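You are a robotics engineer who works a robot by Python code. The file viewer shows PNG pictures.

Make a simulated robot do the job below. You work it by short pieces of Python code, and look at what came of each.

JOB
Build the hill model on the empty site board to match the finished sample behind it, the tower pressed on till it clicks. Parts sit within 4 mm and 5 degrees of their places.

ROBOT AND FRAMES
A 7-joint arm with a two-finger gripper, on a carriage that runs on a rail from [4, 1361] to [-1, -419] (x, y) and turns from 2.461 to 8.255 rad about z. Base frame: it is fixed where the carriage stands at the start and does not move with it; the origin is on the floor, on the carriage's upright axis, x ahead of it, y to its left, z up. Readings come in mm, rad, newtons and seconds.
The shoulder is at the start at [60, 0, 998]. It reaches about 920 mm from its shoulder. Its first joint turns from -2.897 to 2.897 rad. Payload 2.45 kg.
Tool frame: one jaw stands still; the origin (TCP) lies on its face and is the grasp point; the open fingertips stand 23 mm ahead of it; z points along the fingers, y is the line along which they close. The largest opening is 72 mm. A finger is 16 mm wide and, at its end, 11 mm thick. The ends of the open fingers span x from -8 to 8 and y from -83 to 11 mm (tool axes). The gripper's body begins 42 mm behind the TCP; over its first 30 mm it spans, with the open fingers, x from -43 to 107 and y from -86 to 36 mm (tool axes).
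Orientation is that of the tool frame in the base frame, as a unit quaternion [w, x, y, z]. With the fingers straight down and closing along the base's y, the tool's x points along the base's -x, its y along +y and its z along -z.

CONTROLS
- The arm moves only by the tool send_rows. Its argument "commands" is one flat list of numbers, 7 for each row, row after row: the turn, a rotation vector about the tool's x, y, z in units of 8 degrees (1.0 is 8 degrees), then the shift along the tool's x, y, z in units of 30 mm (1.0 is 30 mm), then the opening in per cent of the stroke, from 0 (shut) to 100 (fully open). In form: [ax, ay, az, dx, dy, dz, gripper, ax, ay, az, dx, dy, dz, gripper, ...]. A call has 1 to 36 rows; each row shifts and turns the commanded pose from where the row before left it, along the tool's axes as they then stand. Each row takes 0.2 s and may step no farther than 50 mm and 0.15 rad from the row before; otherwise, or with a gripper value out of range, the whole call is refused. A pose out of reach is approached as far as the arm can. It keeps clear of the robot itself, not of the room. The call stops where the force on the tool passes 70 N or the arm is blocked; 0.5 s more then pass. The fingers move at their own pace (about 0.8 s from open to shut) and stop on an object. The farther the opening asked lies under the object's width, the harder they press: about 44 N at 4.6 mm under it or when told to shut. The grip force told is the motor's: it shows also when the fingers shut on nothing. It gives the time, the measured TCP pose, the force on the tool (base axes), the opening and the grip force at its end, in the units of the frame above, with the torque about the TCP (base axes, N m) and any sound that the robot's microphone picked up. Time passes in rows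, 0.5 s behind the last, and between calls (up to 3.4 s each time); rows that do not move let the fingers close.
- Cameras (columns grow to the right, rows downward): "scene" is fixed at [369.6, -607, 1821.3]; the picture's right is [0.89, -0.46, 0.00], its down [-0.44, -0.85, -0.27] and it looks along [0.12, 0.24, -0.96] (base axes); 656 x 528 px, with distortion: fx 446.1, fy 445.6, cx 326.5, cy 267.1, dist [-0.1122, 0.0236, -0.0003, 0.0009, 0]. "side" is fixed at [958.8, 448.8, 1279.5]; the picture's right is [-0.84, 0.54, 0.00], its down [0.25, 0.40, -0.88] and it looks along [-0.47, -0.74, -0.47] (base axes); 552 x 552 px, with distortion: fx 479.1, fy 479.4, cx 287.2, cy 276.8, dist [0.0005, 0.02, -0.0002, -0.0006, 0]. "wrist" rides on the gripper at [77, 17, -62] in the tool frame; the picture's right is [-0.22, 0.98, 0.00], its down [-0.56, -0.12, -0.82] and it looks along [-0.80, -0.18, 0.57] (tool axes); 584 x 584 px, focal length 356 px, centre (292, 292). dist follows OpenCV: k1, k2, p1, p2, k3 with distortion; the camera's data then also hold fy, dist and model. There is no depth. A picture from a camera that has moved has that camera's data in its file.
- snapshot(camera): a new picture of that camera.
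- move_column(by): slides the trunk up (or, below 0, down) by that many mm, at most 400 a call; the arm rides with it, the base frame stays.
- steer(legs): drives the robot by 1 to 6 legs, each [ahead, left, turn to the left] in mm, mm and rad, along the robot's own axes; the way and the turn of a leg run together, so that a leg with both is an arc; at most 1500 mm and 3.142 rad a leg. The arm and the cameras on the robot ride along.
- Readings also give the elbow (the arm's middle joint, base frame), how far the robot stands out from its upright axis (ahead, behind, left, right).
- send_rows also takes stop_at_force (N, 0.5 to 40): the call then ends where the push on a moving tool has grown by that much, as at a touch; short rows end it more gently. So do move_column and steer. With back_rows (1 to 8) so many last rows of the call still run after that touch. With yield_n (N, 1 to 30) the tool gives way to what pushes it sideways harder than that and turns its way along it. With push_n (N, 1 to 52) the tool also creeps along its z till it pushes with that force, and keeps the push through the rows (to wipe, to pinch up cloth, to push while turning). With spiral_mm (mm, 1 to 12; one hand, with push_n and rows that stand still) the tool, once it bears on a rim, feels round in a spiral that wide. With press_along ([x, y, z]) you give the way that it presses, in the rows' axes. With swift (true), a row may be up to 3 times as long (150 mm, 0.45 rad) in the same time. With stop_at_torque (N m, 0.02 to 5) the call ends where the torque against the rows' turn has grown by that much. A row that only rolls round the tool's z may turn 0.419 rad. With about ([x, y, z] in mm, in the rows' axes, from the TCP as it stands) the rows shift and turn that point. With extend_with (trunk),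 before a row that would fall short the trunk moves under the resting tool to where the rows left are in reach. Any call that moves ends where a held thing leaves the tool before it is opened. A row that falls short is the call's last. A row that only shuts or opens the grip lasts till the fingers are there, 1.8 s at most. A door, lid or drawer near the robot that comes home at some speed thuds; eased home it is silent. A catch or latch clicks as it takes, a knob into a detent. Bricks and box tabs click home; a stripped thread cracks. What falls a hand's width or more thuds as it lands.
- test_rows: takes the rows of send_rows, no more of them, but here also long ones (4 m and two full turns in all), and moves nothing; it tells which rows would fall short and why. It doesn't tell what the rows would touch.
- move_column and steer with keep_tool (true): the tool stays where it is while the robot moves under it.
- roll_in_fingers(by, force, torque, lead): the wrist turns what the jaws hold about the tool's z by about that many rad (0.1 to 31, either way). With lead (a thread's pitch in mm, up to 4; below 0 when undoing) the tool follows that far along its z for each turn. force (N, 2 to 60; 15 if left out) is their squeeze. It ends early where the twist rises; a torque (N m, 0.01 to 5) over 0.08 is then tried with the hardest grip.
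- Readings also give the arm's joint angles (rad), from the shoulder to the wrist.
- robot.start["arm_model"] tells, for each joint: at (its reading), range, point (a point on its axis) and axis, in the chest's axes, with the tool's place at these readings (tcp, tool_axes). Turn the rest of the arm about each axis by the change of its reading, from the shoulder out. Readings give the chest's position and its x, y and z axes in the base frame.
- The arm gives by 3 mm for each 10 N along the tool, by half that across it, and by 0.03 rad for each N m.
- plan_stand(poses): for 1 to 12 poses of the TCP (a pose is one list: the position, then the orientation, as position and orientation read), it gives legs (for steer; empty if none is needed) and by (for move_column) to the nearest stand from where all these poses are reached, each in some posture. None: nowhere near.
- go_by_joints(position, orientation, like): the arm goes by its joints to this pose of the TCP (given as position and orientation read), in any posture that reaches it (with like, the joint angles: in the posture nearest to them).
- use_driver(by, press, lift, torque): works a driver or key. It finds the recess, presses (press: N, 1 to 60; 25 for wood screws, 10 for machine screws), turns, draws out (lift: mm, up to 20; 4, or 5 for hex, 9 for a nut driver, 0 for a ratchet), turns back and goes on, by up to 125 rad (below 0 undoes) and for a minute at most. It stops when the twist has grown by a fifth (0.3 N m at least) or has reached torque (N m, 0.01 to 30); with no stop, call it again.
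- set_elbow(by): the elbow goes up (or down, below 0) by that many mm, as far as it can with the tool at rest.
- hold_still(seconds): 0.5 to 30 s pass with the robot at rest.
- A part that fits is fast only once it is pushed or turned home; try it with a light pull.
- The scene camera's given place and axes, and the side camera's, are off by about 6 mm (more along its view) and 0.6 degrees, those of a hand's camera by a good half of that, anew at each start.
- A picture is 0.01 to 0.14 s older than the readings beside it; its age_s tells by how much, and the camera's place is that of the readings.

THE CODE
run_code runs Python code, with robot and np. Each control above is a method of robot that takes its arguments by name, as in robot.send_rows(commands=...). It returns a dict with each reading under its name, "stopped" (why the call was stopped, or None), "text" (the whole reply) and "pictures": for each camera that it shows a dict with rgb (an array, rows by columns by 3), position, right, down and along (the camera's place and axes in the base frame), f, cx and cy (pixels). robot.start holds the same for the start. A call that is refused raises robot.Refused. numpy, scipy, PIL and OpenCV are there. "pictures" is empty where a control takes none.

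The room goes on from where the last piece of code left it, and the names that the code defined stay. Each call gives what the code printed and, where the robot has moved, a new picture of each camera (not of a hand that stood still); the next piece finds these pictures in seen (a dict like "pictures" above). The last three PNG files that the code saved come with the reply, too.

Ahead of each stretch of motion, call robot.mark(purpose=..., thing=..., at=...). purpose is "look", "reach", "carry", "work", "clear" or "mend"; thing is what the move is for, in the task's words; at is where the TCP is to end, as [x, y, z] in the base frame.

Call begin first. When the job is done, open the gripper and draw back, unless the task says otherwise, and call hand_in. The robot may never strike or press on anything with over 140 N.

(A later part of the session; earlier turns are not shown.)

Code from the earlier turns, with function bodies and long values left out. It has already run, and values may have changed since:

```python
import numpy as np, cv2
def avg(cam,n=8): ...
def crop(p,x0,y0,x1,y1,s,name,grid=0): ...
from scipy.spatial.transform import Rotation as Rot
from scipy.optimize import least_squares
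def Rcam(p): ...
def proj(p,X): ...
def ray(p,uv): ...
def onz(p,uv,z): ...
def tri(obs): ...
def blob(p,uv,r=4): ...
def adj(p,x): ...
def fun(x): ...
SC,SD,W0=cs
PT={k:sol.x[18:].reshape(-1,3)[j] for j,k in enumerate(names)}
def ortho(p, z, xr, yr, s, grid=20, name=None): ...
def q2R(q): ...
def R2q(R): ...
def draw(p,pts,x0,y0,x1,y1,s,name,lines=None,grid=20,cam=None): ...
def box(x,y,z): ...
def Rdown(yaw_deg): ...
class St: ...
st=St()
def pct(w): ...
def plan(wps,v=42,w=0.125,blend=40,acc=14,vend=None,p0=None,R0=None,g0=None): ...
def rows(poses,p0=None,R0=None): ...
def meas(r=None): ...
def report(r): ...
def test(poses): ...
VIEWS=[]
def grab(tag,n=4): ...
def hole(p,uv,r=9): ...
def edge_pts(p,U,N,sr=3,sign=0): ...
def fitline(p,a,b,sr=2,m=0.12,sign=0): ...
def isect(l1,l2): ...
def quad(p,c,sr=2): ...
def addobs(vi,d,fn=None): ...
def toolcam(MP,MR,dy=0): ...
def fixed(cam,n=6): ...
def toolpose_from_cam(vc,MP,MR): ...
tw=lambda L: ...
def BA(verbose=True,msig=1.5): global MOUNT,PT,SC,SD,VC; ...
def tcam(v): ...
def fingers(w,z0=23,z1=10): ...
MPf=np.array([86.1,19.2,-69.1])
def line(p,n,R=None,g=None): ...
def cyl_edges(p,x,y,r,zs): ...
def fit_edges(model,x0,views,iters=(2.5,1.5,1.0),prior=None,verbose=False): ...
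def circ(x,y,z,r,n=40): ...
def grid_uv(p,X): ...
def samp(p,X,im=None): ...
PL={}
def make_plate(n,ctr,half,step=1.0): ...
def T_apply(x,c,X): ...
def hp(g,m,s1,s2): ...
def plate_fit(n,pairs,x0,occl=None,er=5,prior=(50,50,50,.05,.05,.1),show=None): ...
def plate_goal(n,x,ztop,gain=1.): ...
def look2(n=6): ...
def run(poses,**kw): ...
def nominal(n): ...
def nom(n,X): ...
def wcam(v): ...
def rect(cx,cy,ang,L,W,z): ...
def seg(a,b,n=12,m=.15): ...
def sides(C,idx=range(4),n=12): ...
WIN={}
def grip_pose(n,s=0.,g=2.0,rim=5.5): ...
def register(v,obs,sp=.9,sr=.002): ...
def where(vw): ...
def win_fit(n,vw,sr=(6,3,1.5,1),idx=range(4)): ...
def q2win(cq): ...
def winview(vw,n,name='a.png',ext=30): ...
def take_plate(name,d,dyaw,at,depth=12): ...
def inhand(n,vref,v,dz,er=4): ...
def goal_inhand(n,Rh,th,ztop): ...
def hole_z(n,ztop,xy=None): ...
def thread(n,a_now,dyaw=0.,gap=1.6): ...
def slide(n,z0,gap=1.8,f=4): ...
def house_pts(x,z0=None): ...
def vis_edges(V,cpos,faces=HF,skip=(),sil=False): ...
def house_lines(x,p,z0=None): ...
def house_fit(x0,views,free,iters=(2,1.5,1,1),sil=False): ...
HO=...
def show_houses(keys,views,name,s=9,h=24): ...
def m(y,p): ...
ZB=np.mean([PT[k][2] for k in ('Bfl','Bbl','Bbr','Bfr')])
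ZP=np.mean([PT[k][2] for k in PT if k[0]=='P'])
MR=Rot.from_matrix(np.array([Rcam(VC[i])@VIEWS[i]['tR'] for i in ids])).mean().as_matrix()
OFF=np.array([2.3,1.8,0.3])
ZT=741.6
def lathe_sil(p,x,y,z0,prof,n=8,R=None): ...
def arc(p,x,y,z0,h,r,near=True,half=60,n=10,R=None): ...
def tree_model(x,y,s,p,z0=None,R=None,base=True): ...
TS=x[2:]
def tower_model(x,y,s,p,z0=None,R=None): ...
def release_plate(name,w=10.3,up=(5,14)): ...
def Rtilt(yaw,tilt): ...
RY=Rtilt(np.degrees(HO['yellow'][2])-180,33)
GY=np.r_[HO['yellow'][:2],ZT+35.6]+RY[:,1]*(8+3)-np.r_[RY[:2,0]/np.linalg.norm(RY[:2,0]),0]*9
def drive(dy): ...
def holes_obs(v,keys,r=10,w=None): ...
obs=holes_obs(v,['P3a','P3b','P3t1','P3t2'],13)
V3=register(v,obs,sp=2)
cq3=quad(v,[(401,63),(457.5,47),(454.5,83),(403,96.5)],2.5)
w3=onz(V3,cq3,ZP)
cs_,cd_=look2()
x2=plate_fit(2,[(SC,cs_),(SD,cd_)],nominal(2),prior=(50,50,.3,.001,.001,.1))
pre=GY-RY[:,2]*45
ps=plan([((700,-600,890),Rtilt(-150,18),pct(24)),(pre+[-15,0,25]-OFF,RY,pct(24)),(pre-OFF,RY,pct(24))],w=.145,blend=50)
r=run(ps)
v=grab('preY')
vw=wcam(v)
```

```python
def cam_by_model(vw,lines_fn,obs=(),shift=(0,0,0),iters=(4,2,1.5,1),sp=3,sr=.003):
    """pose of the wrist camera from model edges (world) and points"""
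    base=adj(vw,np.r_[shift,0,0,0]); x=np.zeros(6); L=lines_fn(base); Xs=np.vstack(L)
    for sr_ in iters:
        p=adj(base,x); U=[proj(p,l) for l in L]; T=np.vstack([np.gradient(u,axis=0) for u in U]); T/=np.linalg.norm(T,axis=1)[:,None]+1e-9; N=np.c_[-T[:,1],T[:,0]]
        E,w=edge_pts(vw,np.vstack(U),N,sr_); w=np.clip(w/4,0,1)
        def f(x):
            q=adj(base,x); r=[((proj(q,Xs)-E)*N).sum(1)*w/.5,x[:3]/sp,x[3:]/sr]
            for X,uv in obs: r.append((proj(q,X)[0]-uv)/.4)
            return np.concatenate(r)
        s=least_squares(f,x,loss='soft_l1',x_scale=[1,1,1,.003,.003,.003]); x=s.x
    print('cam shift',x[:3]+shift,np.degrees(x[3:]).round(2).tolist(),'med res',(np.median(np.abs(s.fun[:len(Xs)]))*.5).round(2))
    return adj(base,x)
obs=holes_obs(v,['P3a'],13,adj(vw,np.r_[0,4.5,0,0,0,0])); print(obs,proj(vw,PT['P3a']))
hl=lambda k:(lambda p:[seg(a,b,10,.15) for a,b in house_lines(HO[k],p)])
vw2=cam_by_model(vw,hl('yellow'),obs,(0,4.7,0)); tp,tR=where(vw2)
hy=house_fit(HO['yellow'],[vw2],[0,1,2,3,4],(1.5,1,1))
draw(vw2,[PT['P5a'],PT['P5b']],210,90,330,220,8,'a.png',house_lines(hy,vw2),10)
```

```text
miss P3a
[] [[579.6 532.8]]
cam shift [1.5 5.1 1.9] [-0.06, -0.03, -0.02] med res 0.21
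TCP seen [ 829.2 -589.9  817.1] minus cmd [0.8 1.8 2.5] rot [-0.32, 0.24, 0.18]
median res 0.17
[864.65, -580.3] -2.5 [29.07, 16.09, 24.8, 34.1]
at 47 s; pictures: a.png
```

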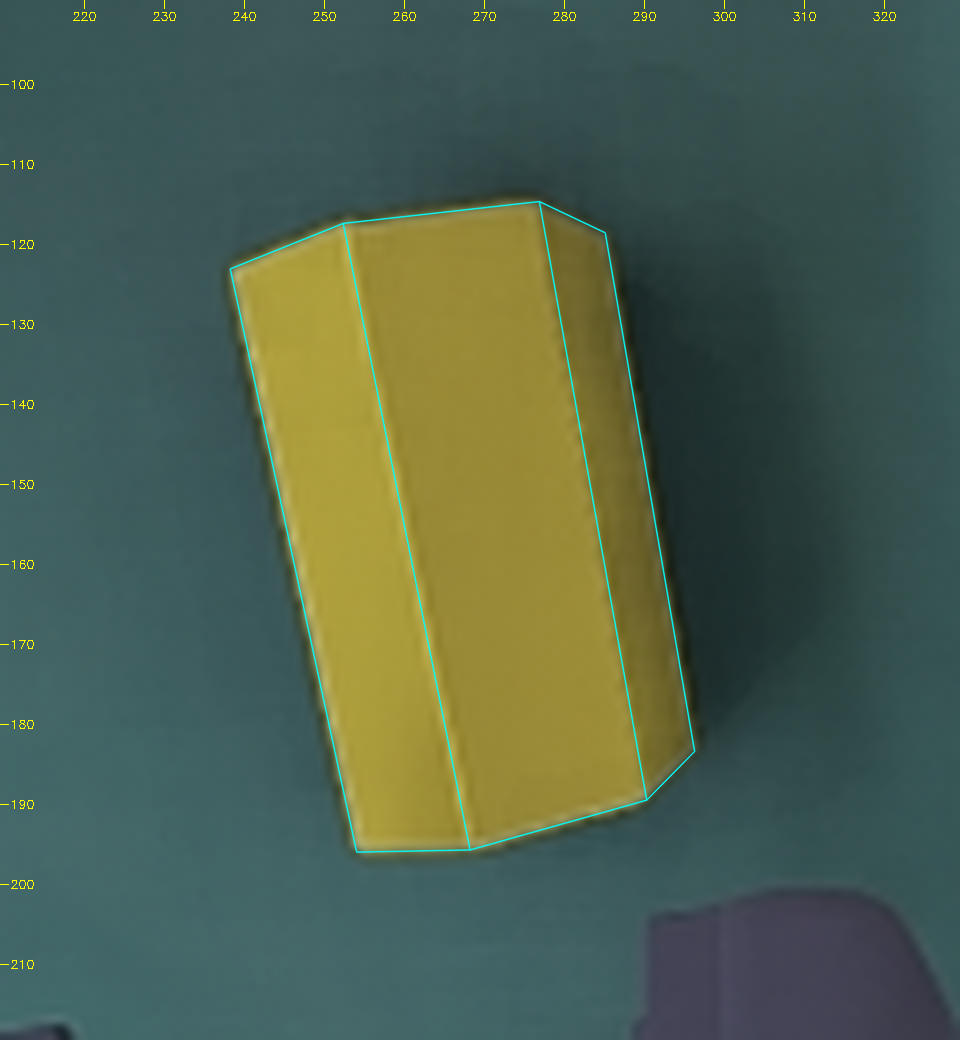

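```python
for t in VIEWS: print(t['tag'],t['tR'].T@(t['position']-t['tp']))
def cam_at(v,tp,tR):
    q=dict(v); q['position']=tp+tR@MPf; q['right'],q['down'],q['along']=MR@tR.T; return q
def wcam(v): 
    R=Rot.from_matrix(np.array([v['tR'],st.R])).mean().as_matrix()
    return cam_at(v,(st.p+OFF+v['tp']+[2.5,1.3,.3])/2,R)
off=tp-st.p
GY=np.r_[hy[:2],ZT+35.6]+RY[:,1]*(8+3)-np.r_[RY[:2,0]/np.linalg.norm(RY[:2,0]),0]*9
g=GY-off; print(g-st.p)
ps=[(st.p+(g-st.p)*f,RY,st.g) for f in (.15,.4,.65,.85,1.)]
r=run(ps,stop_at_force=6)
if not r['stopped']:
    q=st.p-st.R[:,1]*2.6
    r=run([(st.p-st.R[:,1]*1.5,st.R,pct(19.5)),(q,st.R,pct(16)),(q,st.R,pct(10)),(q,st.R,pct(10))])
    vg=grab('gripY')
    print(r['joint angles'])
    cw=cam_at(vg,st.p+off,tR); draw(cw,[],170,130,370,330,5,'a.png',house_lines(hy,cw),10)
```

```text
start [ 76.   16.5 -63.9]
way1 [ 76.2  14.5 -63.4]
way2 [ 76.9  14.7 -63.9]
pre1 [ 74.5  16.6 -66. ]
grip1 [ 74.6  16.2 -64.3]
lift1 [ 75.6  15.9 -63. ]
pre2 [ 75.2  16.7 -64.1]
hold2 [ 76.   16.2 -65.2]
down2 [ 75.6  17.2 -62.7]
way3 [ 76.9  18.6 -64.3]
preY [ 77.8  18.8 -62.4]
[ 26.   -1.  -39.9]
t 49.8 pos [ 854.2 -591.7  775. ] err [-0.2  1.1  0.3] rot err [-0.29, 0.23, 0.13] w 23.9 gf 0.1 F [0.2, -0.2, -0.3] T [0.05, -0.01, 0.01] stopped None
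   > joints allow a turn about the tool's z of: [0.698, -5.934]
t 51.1 pos [ 852.7 -589.   774.8] err [-1.8  1.2  0.1] rot err [-0.29, 0.23, 0.13] w 14.7 gf 43.6 F [-0.5, -0.1, -0.4] T [-0.02, 0.01, 0.0] stopped None
   > mean force: [0.06, -0.75, 0.39]
   > joints allow a turn about the tool's z of: [0.698, -5.934]
[0.096, 1.433, -0.536, 0.618, 0.705, 0.773, 2.349]
at 51 s; pictures: scene, wrist, side, a.png
```

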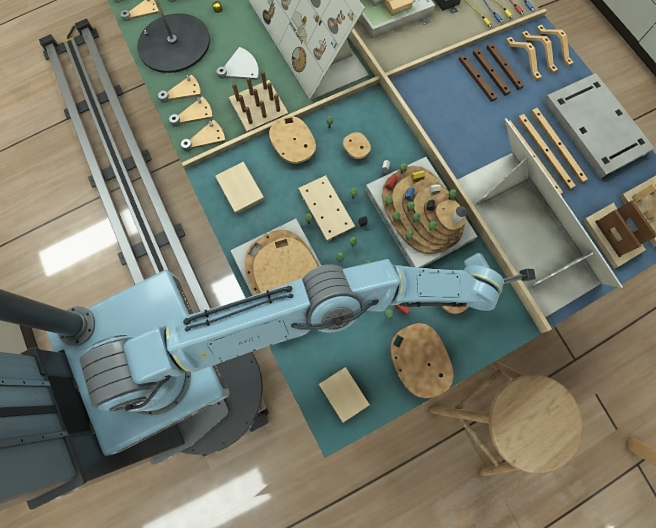

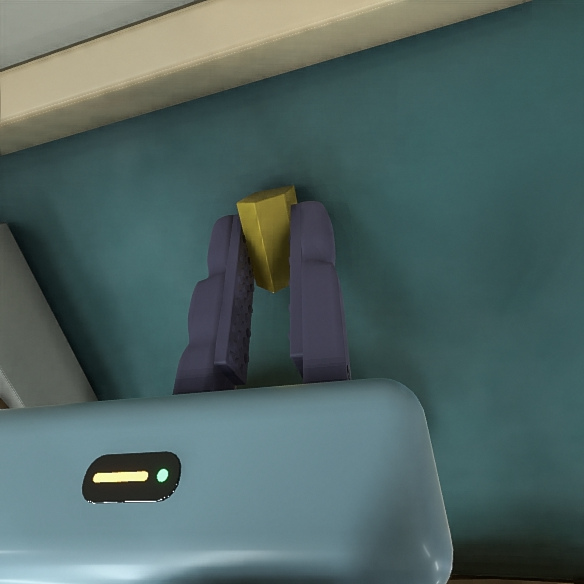

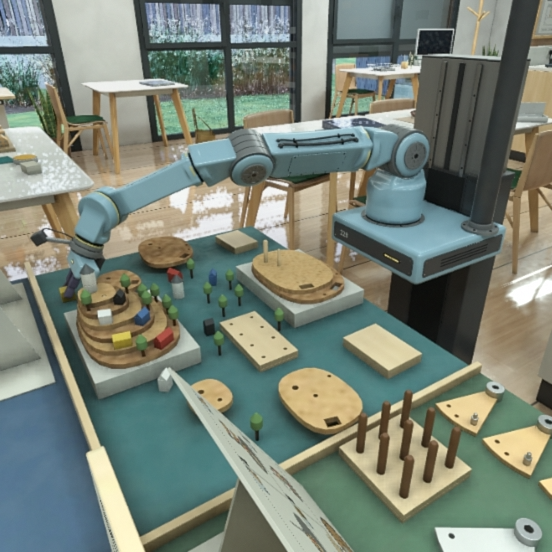

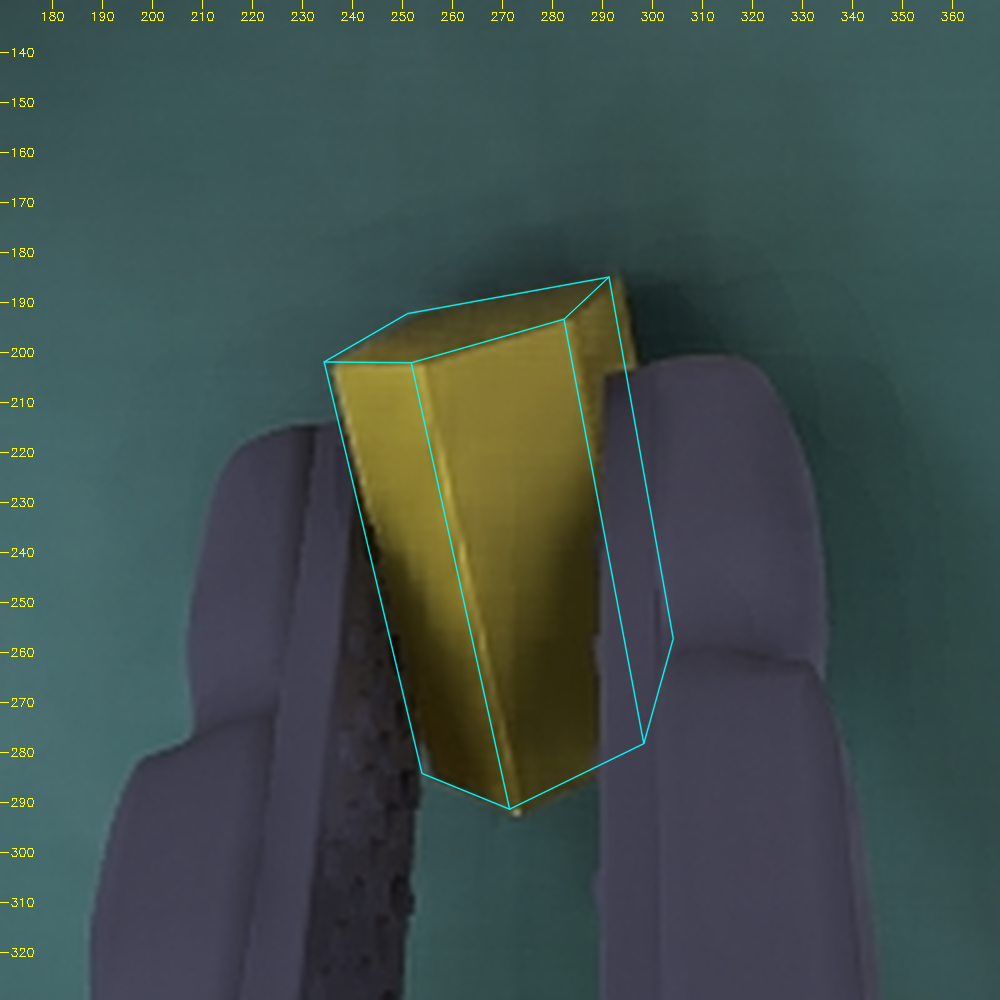

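```python
def fixed_finger_mask(uv): return (uv[:,0]>287.5)&(uv[:,0]<350)&(uv[:,1]>199)
def house_local(k): h=np.array(HO[k],float); h[:3]=0; return house_pts(h,0.)
def fit_house_inhand(k,v,R0,t0,iters=(3,2,1.5,1,1),name='a.png',sp=(2,1,2),sr=(.01,.03,.01)):
    """house frame -> tool frame"""
    V=house_local(k); tc=tcam(v); piv=R0@[0,0,20]+t0
    pose=lambda x:(Rot.from_rotvec(x[3:]).as_matrix()@R0,Rot.from_rotvec(x[3:]).as_matrix()@(t0-piv)+piv+x[:3])
    Ls=[]
    for i,j in vis_edges(V@R0.T+t0,MPf):
        l=seg(V[i],V[j],16,.12); ok=~fixed_finger_mask(proj(tc,l@R0.T+t0))
        if ok.sum()>=3: Ls.append(l[ok])
    def mdl(x,p): R,t=pose(x); return [l@R.T+t for l in Ls]
    x=fit_edges(mdl,np.zeros(6),[tc],iters,prior=lambda x:.3*np.r_[x[:3]/sp,x[3:]/sr],verbose=True); R,t=pose(x)
    print('shift',x[:3].round(2).tolist(),np.degrees(x[3:]).round(2).tolist(),'base centre in tool',t.round(2).tolist())
    q=dict(tc); q['rgb']=(255*(np.clip(v['f32'],0,255)/255)**0.7).astype(np.uint8)
    if name: draw(q,[],170,130,350,310,5,name,mdl(x,tc),10)
    return R,t
HO['yellow']=hy.copy(); HO['yellow'][4]=16.
def house_world(k): return Rot.from_euler('z',HO[k][2]).as_matrix(),np.r_[HO[k][:2],ZT]
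def rel(Rw,tw,tp,tR): return tR.T@Rw,tR.T@(tw-tp)
Rh,th=fit_house_inhand('yellow',vg,*rel(*house_world('yellow'),st.p+off,tR))
XP={1:nominal(1),2:x2}
def slot(n):
    """window n on the site: rotation and centre at the plate's top"""
    x=XP[n]; c_=T_apply(x,PL[n]['a'],np.r_[WIN[n][:2],ZP]); c_[2]=ZB+10*n+.2
    return Rot.from_euler('z',WIN[n][2]+x[5]).as_matrix(),c_
def tool_for(Rw,tw,Rh,th): R=Rw@Rh.T; return tw-R@th,R
Rs,cs2=slot(2); print(cs2,np.degrees(np.arctan2(Rs[1,0],Rs[0,0])))
pg,Rg=tool_for(Rs,cs2+[0,0,12],Rh,th); OFF2=np.array([1.5,1.8,1.]); pg=pg-OFF2; print(pg,Rg)
ps=plan([(st.p+[-12,0,60],None,None),((770,-560,895),None,None),(pg+[35,-25,50],Rg,None),(pg,Rg,None)],blend=45); print(len(ps)); test(ps+[(pg-[0,0,22],Rg,st.g)])
```

```text
median res 0.14
shift [0.59, 1.02, -1.04] [0.24, 0.1, -0.25] base centre in tool [-11.03, -7.58, 33.76]
[ 447.8 -263.8  796.7] -11.740880783823899
[ 436.  -271.   842.2] [[ 0.8 -0.2  0.5]
 [-0.2 -1.  -0.1]
 [ 0.5  0.  -0.8]]
18
every row is in reach
at 51 s; pictures: scene, wrist, side, a.png
```

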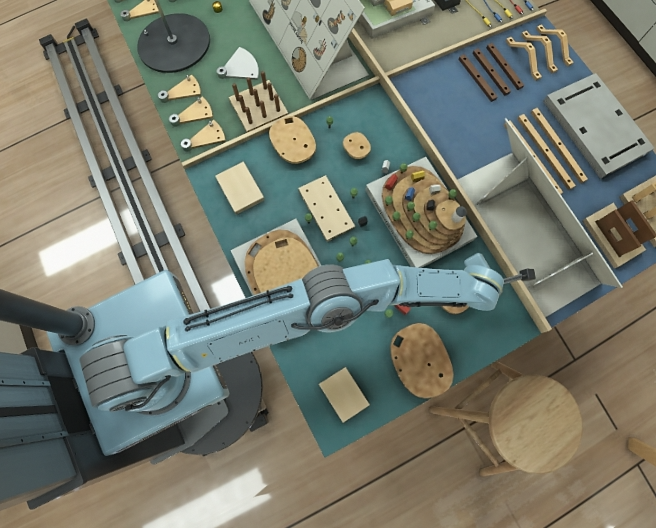

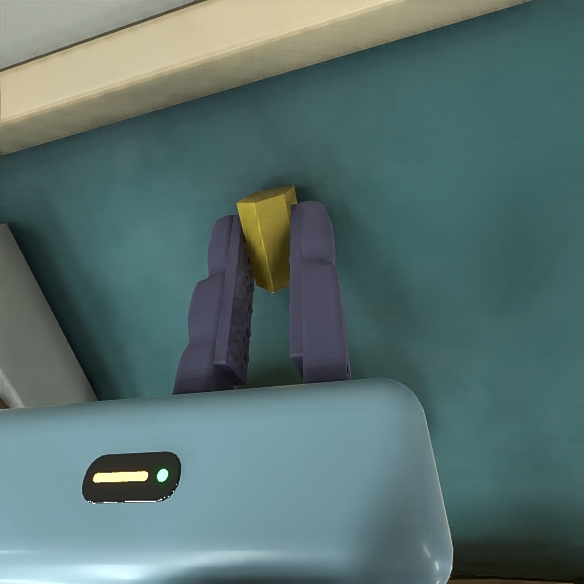

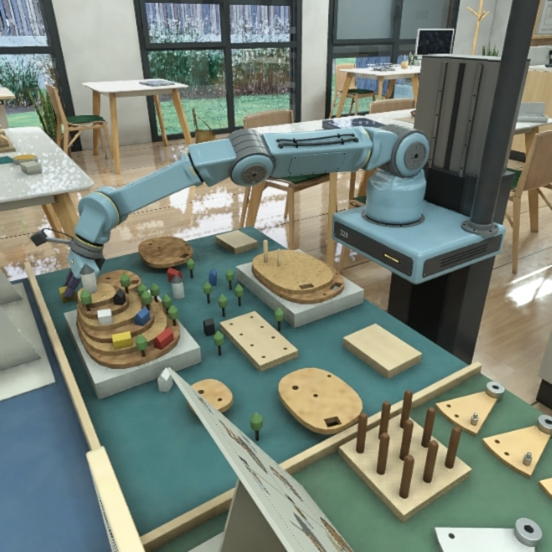

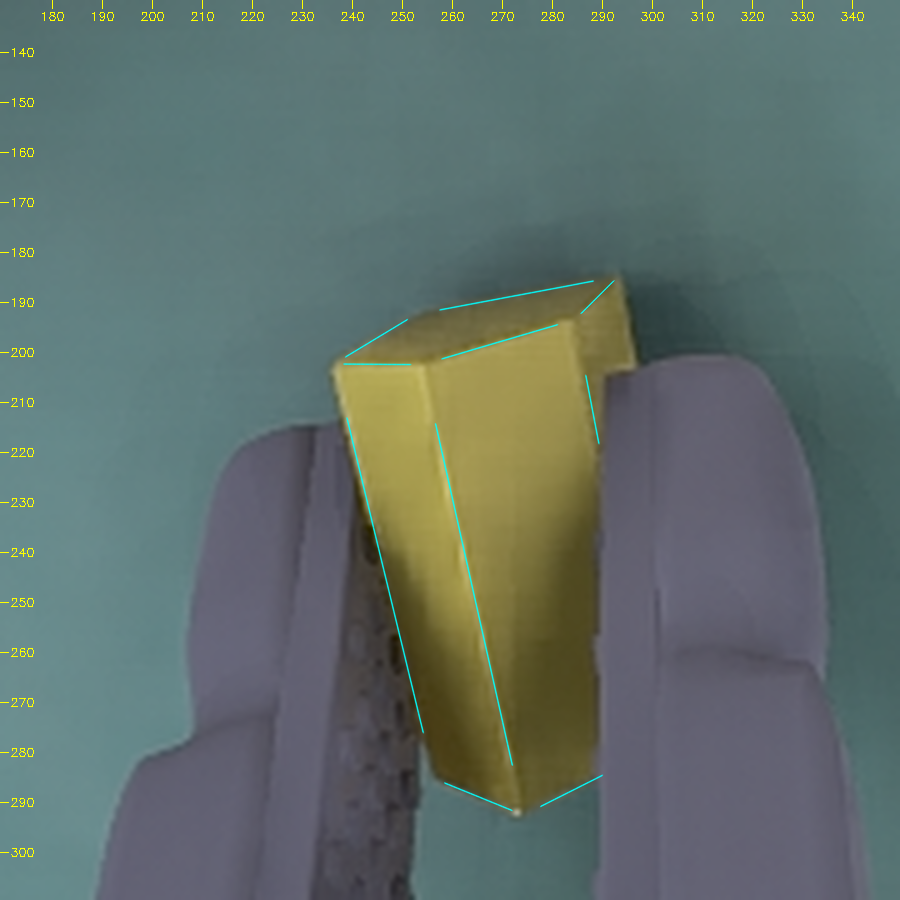

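```python
robot.mark(purpose='carry',thing='yellow house',at=[float(pg[0]),float(pg[1]),float(pg[2]-21)])
r=run(ps+[ps[-1]]); print(r['joint angles'],r['chest position'])
v=grab('overY',6); OFF=OFF2; vw=wcam(v)
def slot_rect(n):
    Rs,c_=slot(n); return rect(c_[0],c_[1],np.arctan2(Rs[1,0],Rs[0,0]),WIN[n][3],WIN[n][4],c_[2])
draw(vw,[],170,130,350,310,5,'b.png',[np.vstack([slot_rect(2)]*2)],10)
Rh,th=fit_house_inhand('yellow',v,Rh,th,(1.5,1,1))
```

```text
t 55.1 pos [ 433.4 -270.2  842.9] err [-2.6  0.8  0.7] rot err [-0.06, 0.07, 0.24] w 14.7 gf 43.6 F [0.8, -0.3, -0.5] T [0.0, 0.0, 0.02] stopped None
   > joints allow a turn about the tool's z of: [0.0, -6.283]
[-0.239, 0.62, 0.363, 2.463, 1.229, -0.784, 2.985] [-0.8, -416.1, 998.8]
median res 0.22
shift [0.44, 0.06, -0.2] [0.45, -0.14, 0.16] base centre in tool [-10.63, -7.68, 33.53]
at 55 s; pictures: scene, wrist, side, b.png, a.png
```

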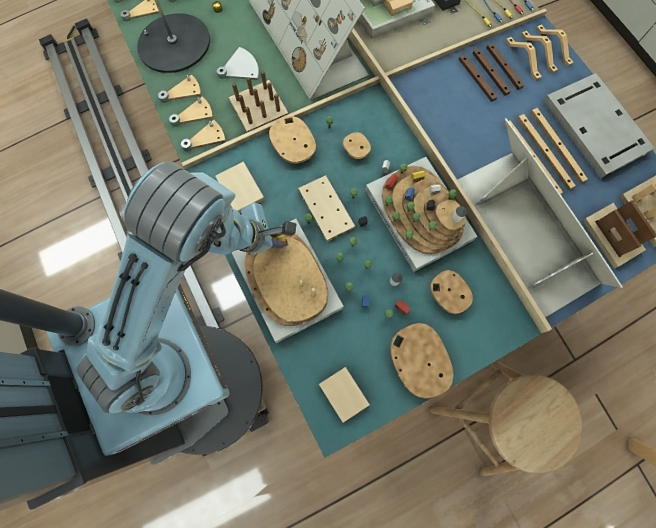

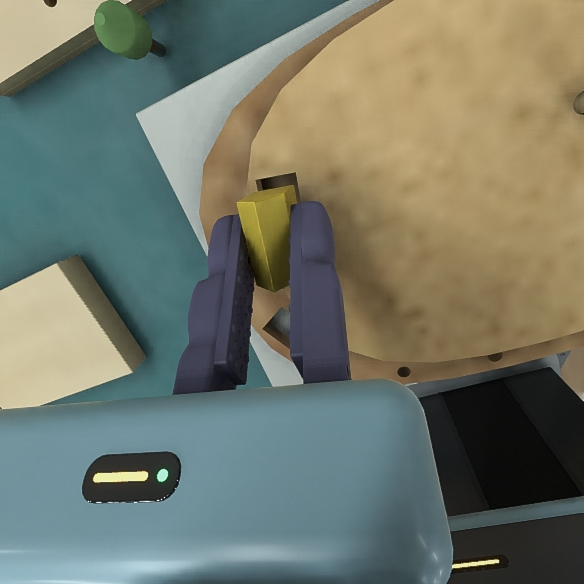

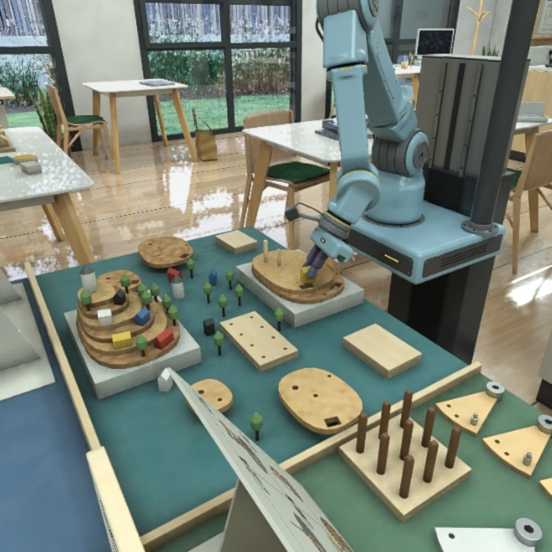

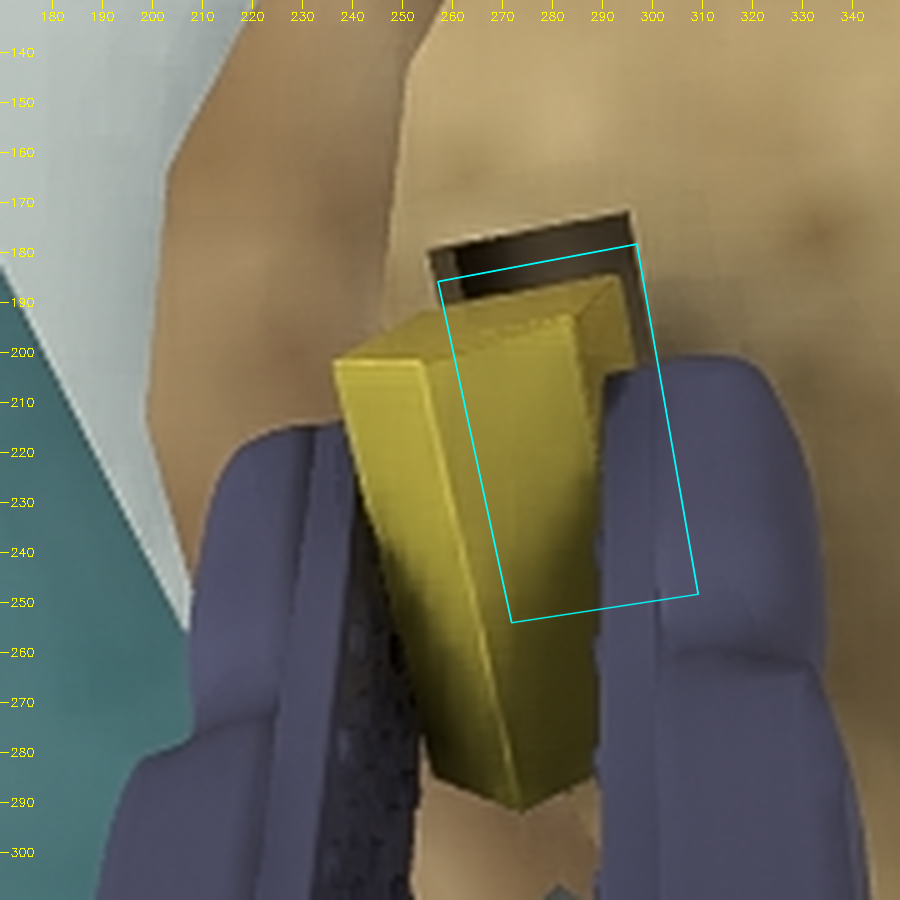

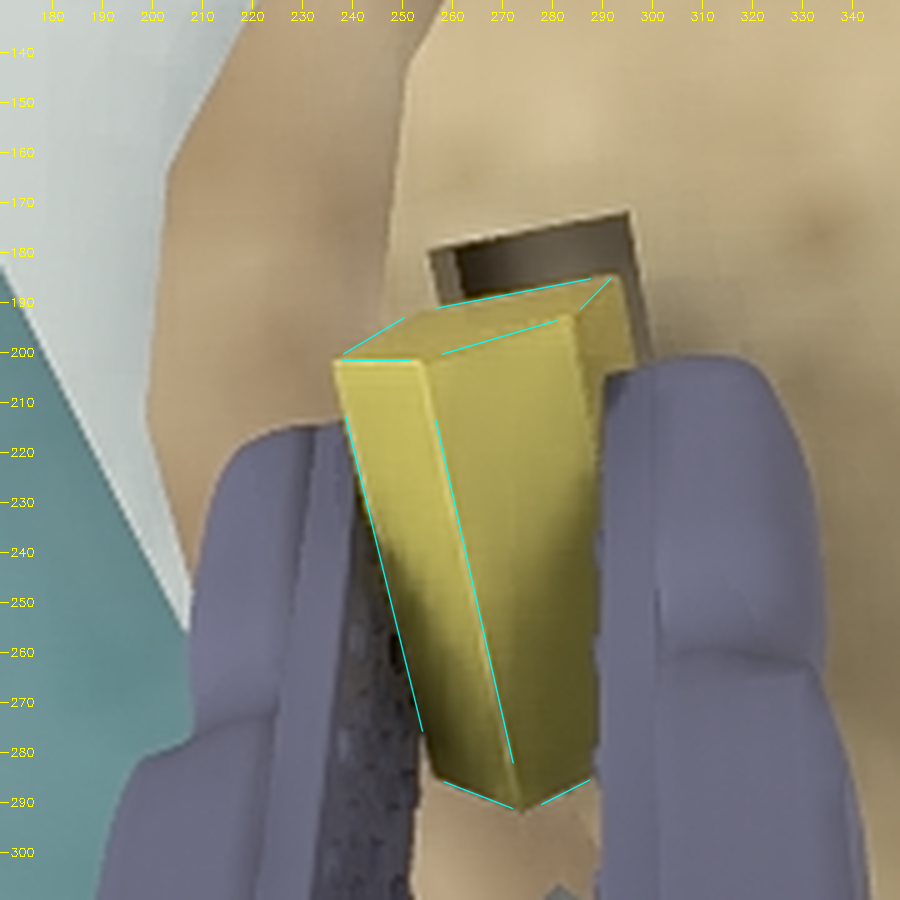

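```python
def window_rel(n,vw,refs,x0,near_sign,vis=(.35,.2),er=3,prior=(5,5,5,.01,.01,.01)):
    """window n in the (guessed) world of camera vw, from grain and then from its visible edges"""
    x=plate_fit(n,[(ref,vw) for ref in refs],x0,er=er,prior=prior)
    Rp=Rot.from_rotvec(x[3:]).as_matrix(); c_=T_apply(x,PL[n]['a'],np.r_[WIN[n][:2],ZP]); Rw=Rp@Rot.from_euler('z',WIN[n][2]).as_matrix()
    return Rw,c_
def window_edges(n,vw,Rw,c_,segs,iters=(2,1.5,1,1),name='b.png'):
    L,W=WIN[n][3:5]; Ls=[seg(np.array([a[0]*L/2,a[1]*W/2,0]),np.array([b[0]*L/2,b[1]*W/2,0]),14,.1) for a,b in segs]
    pose=lambda x:(Rw@Rot.from_euler('z',x[2]).as_matrix(),c_+Rw@[x[0],x[1],0])
    def mdl(x,p): R,t=pose(x); return [l@R.T+t for l in Ls]
    x=fit_edges(mdl,np.zeros(3),[vw],iters,prior=lambda x:np.array([x[2]/.01*.3]),verbose=True); print('edge correction',x[:2].round(2).tolist(),np.degrees(x[2]).round(2))
    q=dict(vw); q['rgb']=(255*(np.clip(vw['f32'],0,255)/255)**0.7).astype(np.uint8)
    if name: draw(q,[],190,130,340,280,6,name,mdl(x,vw),10)
    return pose(x)
x0=XP[2]+[2.4,0,0,0,0,0]
Rw,cw_=window_rel(2,vw,[VC[6]],x0,1); print(cw_)
Rw_,c2=window_rel(2,vw,[SC],x0,1); print(c2)
Rw,cw_=window_edges(2,vw,Rw,cw_,[((1,-1),(1,1)),((1,-1),(.25,-1)),((1,1),(.7,1))])
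def misfit(vw,Rw,cw_,Rh,th):
    tp,tR=toolpose_from_cam(vw,MPf,MR); hb=tp+tR@th; dR=Rw@(tR@Rh).T
    rv=np.degrees(Rot.from_matrix(dR).as_rotvec()); print('slot minus house base',(cw_-hb).round(2).tolist(),'in slot axes',(Rw.T@(cw_-hb)).round(2).tolist(),'turn',rv.round(2).tolist()); return cw_-hb,dR,hb-tp
d,dR,arm=misfit(vw,Rw,cw_,Rh,th)
```

```text
a [461.63, -411.04, 797.2] b [446.64, -378.08, 797.4] dir 114.45 rot [-0.04, 0.57, -4.69] corr [np.float64(0.6)] [8330]
[ 450.4 -264.5  797.3]
a [461.47, -411.09, 797.27] b [446.47, -378.14, 797.42] dir 114.48 rot [-0.08, 0.47, -4.67] corr [np.float64(0.62)] [11511]
[ 450.2 -264.5  797.2]
median res 0.1
edge correction [-0.07, 0.25] 0.3
slot minus house base [3.23, -0.58, -11.88] in slot axes [3.4, 0.12, -11.84] turn [-0.48, 0.5, -0.13]
at 55 s; pictures: b.png
```

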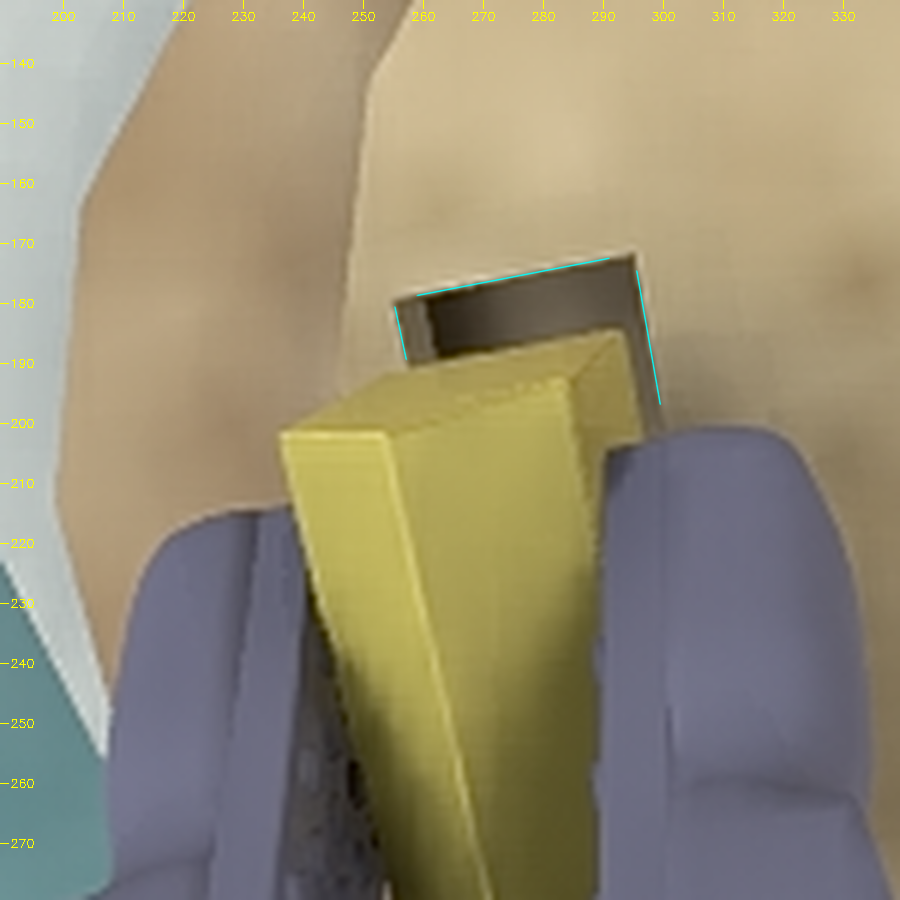

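```python
def corr_move(d,dR,arm,h,n=3,yaw_only=True):
    rv=Rot.from_matrix(dR).as_rotvec()
    if yaw_only: rv[:2]*=.5
    D=Rot.from_rotvec(rv).as_matrix(); p=st.p+d+[0,0,h]+arm-D@arm
    return line(p,n,D@st.R)
ps=corr_move(d,dR,arm,1.5); r=run(ps+[ps[-1]])
v=grab('overY2',6); vw=wcam(v)
Rw,cw_=window_rel(2,vw,[VC[6]],x0,1); print(cw_)
Rw,cw_=window_edges(2,vw,Rw,cw_,[((1,-1),(1,1)),((1,-1),(.6,-1))])
d,dR,arm=misfit(vw,Rw,cw_,Rh,th)
crop(v,235,165,315,225,14,'a.png',10)
```

```text
t 56.3 pos [ 437.4 -272.2  831.5] err [-2.  -0.8 -0.4] rot err [-0.25, 0.23, 0.35] w 14.7 gf 44.1 F [0.7, 0.4, 0.2] T [0.02, -0.02, 0.0] stopped None
   > joints allow a turn about the tool's z of: [0.0, -6.283]
a [460.51, -410.99, 797.4] b [445.53, -378.03, 797.58] dir 114.43 rot [-0.0, 0.43, -4.71] corr [np.float64(0.57)] [8023]
[ 449.3 -264.4  797.6]
median res 0.12
edge correction [1.08, -0.1] 0.28
slot minus house base [-0.28, 0.31, -0.67] in slot axes [-0.33, 0.24, -0.67] turn [-0.11, 0.02, -0.09]
at 56 s; pictures: scene, wrist, side, b.png, a.png
```

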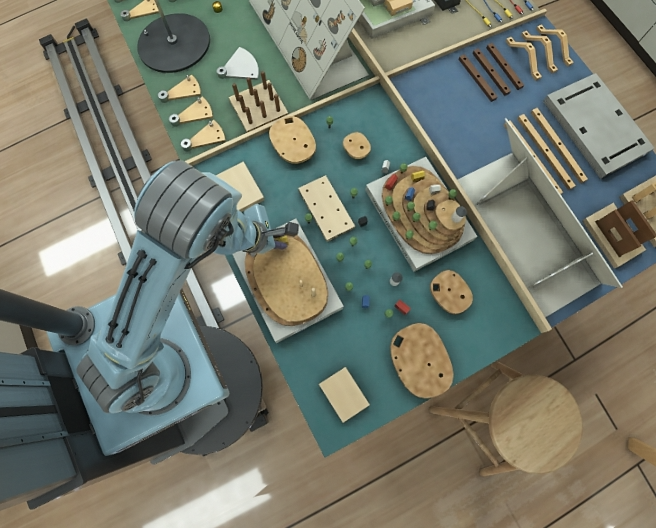

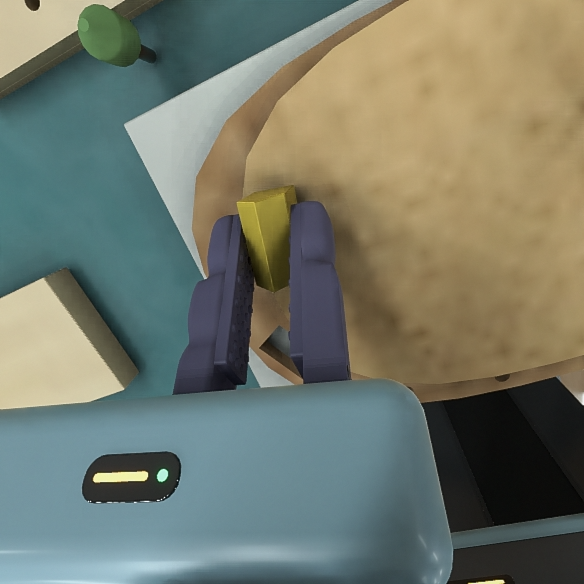

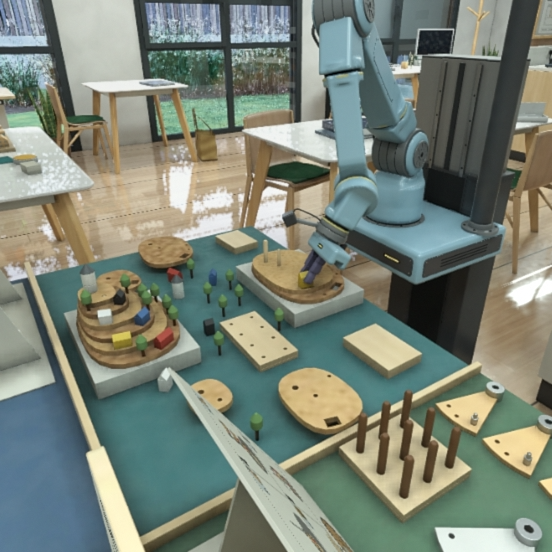

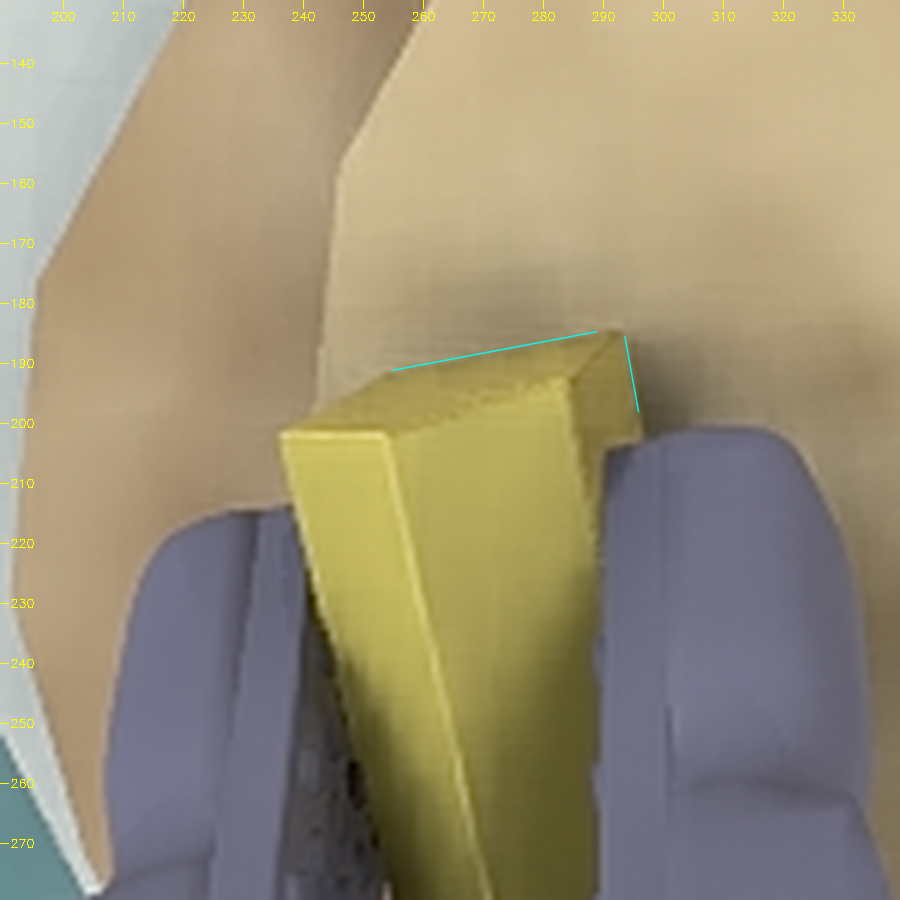

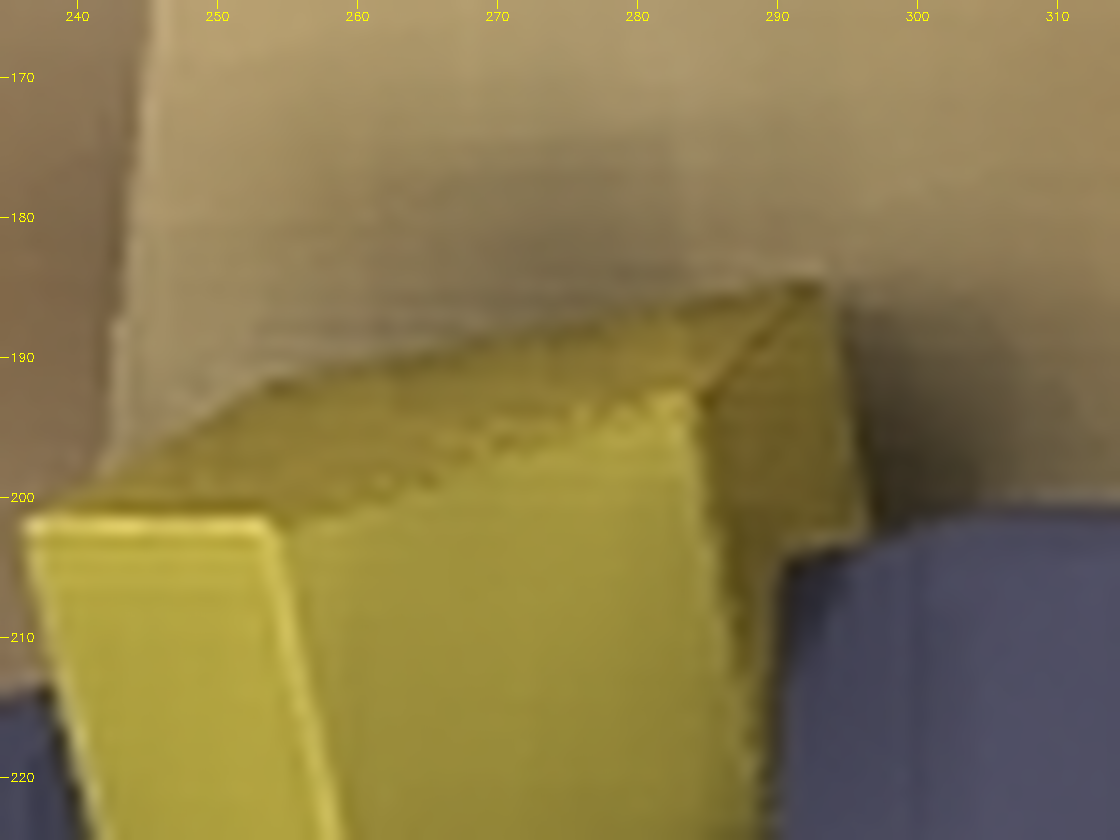

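```python
def as_ref(n,vw,Rw,cw_):
    """camera vw expressed in the plate's reference frame, given where it saw the window"""
    R0=Rot.from_euler('z',WIN[n][2]).as_matrix(); c0=np.r_[WIN[n][:2],ZP]; A=R0@Rw.T
    q=dict(vw); q['position']=A@(vw['position']-cw_)+c0; q['right'],q['down'],q['along']=Rcam(vw)@A.T; return q
vA=VIEWS[-2]; vwA=cam_at(vA,vA['tp']+[2.5,1.3,.3],vA['tR'])
RwA,cA=window_rel(2,vwA,[VC[6]],x0,1); RwA,cA=window_edges(2,vwA,RwA,cA,[((1,-1),(1,1)),((1,-1),(.25,-1)),((1,1),(.7,1))],name=None)
refA=as_ref(2,vwA,RwA,cA)
Rw,cw_=window_rel(2,vw,[refA],x0,1)
d,dR,arm=misfit(vw,Rw,cw_,Rh,th)
```

```text
a [461.1, -410.82, 797.45] b [446.05, -377.9, 797.64] dir 114.57 rot [-0.07, 0.59, -4.58] corr [np.float64(0.6)] [8332]
median res 0.09
edge correction [-0.09, 0.18] 0.26
a [460.81, -411.07, 795.8] b [445.87, -378.09, 796.51] dir 114.37 rot [0.47, 1.33, -4.76] corr [np.float64(0.91)] [10903]
slot minus house base [-0.86, 0.56, -0.79] in slot axes [-0.93, 0.37, -0.82] turn [0.4, 0.91, -0.43]
at 56 s; pictures: none, as the robot has not moved
```

```python
p=st.p+Rw@[-1.15,0.45,0]; p[2]=st.p[2]; zs=st.p[2]-0.8   # TCP height at which the house meets the layer's top
ps=[(p,st.R,st.g),(p,st.R,st.g)]+[(p-[0,0,z],st.R,st.g) for z in (1,2,3.5,5.5,7.5,9.6)]
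r=run(ps,stop_at_force=4); print('depth',zs-st.p[2])
v=grab('inY',4); crop(v,215,155,335,245,9,'a.png',10)
```

```text
t 58.4 pos [ 436.2 -270.1  822.8] err [-2.2  0.6  0.5] rot err [-0.25, 0.23, 0.35] w 14.7 gf 43.4 F [-0.1, 0.2, -0.7] T [0.02, 0.01, 0.01] stopped None
   > joints allow a turn about the tool's z of: [0.0, -6.283]
depth 8.800000000000068
at 58 s; pictures: scene, wrist, side, a.png
```

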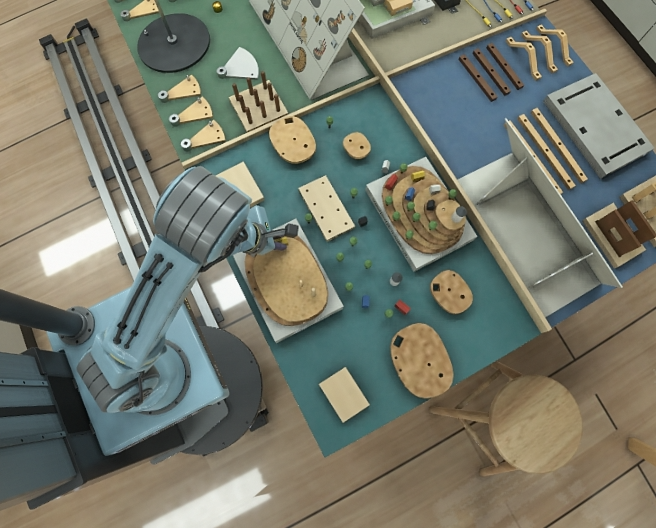

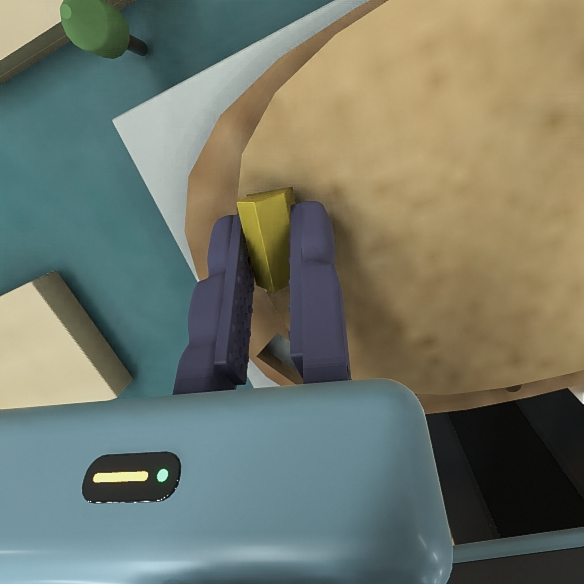

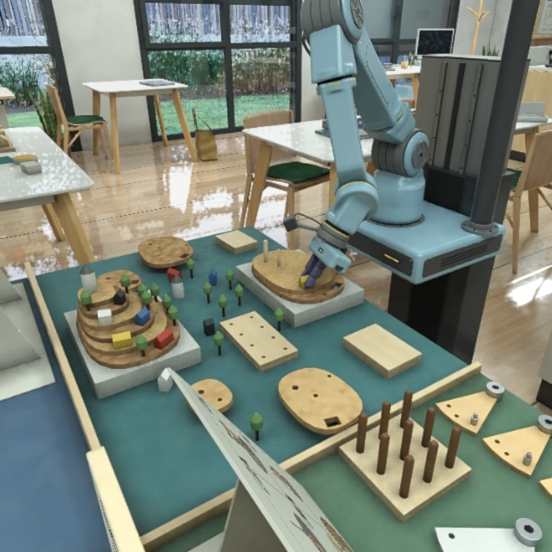

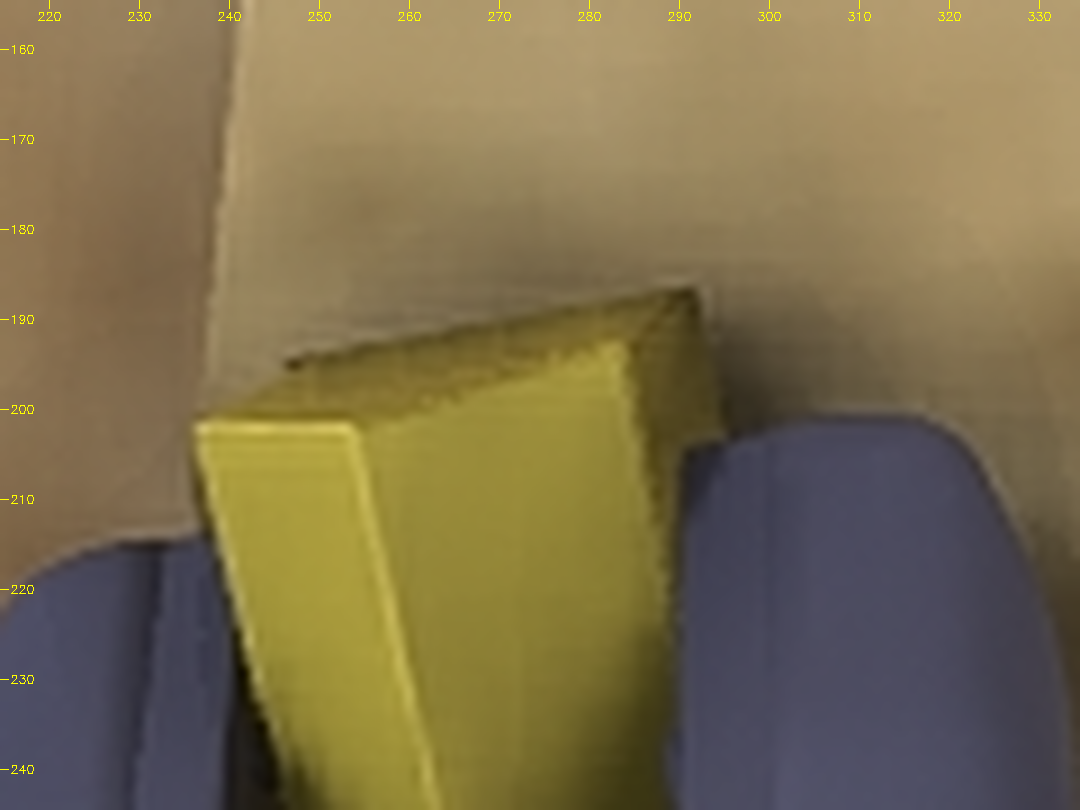

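```python
robot.mark(purpose='clear',thing='yellow house',at=[float(st.p[0]-12),float(st.p[1]),float(st.p[2]+45)])
p=st.p+st.R[:,1]*2.5
r=run([(st.p.copy(),st.R,pct(21)),(p,st.R,pct(22)),(p+[-2,0,7],st.R,pct(22)),(p+[-5,0,20],st.R,pct(22)),(p+[-8,0,38],st.R,pct(22))])
OFF=np.array([2.2,1.4,0.3])
G3,R3=grip_pose(3,s=1.,rim=6.); print(G3)
robot.mark(purpose='reach',thing='third hill layer',at=[float(G3[0]),float(G3[1]),782.])
ps=plan([((440,-290,905),Rtilt(-165,15),pct(18)),((500,-420,910),Rdown(-75),pct(14)),(G3+[-12,28,105]-OFF,Rdown(20),pct(10.9)),(G3+[0,0,53]-OFF,R3,pct(10.9))],w=.145,blend=50)
print(len(ps)); print(robot.test_rows(commands=rows(ps))['text'])
r=run(ps); print(r['joint angles'])
v=grab('pre3'); vw=wcam(v)
def plate_pre(n,vw,idx=range(4)):
    x=fit_edges(lambda x,p:sides(rect(x[0],x[1],x[2],*WIN[n][3:5],x[3]),idx,20),[*WIN[n][:3],ZP],[vw],(5,3,1.5,1),prior=lambda x:np.array([(x[3]-ZP)/.7]),verbose=True)
    tp,tR=toolpose_from_cam(vw,MPf,MR); w=tR.T@(np.r_[x[:2],x[3]]-tp); dy=np.degrees(x[2]-np.arctan2(-tR[1,0],-tR[0,0]))
    print('window seen',x[[0,1,3]],'in tool',w,'dyaw',round(dy,2))
    draw(vw,[],170,90,350,260,6,'a.png',[np.vstack([rect(x[0],x[1],x[2],*WIN[n][3:5],x[3])]*2)],10)
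    return w,dy,as_ref(n,vw,Rot.from_euler('z',x[2]).as_matrix(),x[[0,1,3]])
w,dy,REF3=plate_pre(3,vw)
```

```text
t 60.3 pos [ 426.8 -272.5  858.8] err [-3.   0.7 -1.5] rot err [-0.25, 0.23, 0.35] w 21.8 gf 0.1 F [-0.6, -0.2, 0.2] T [-0.02, -0.01, -0.02] stopped None
   > joints allow a turn about the tool's z of: [0.175, -6.283]
[ 575.5 -583.   770.9]
31
every row is in reach
t 67.8 pos [ 573.7 -582.6  824.5] err [0.4 1.8 0.9] rot err [-0.08, -0.14, -0.01] w 10.2 gf 0.1 F [0.3, -0.3, -0.3] T [-0.04, -0.01, 0.02] stopped None
   > joints allow a turn about the tool's z of: [6.283, -1.047]
[1.049, 1.504, 1.52, 1.707, 2.201, -1.826, -2.501]
median res 0.08
window seen [ 583.1 -596.8  770.2] in tool [  2.1 -16.2  54.1] dyaw -0.02
at 68 s; pictures: scene, wrist, side, a.png
```

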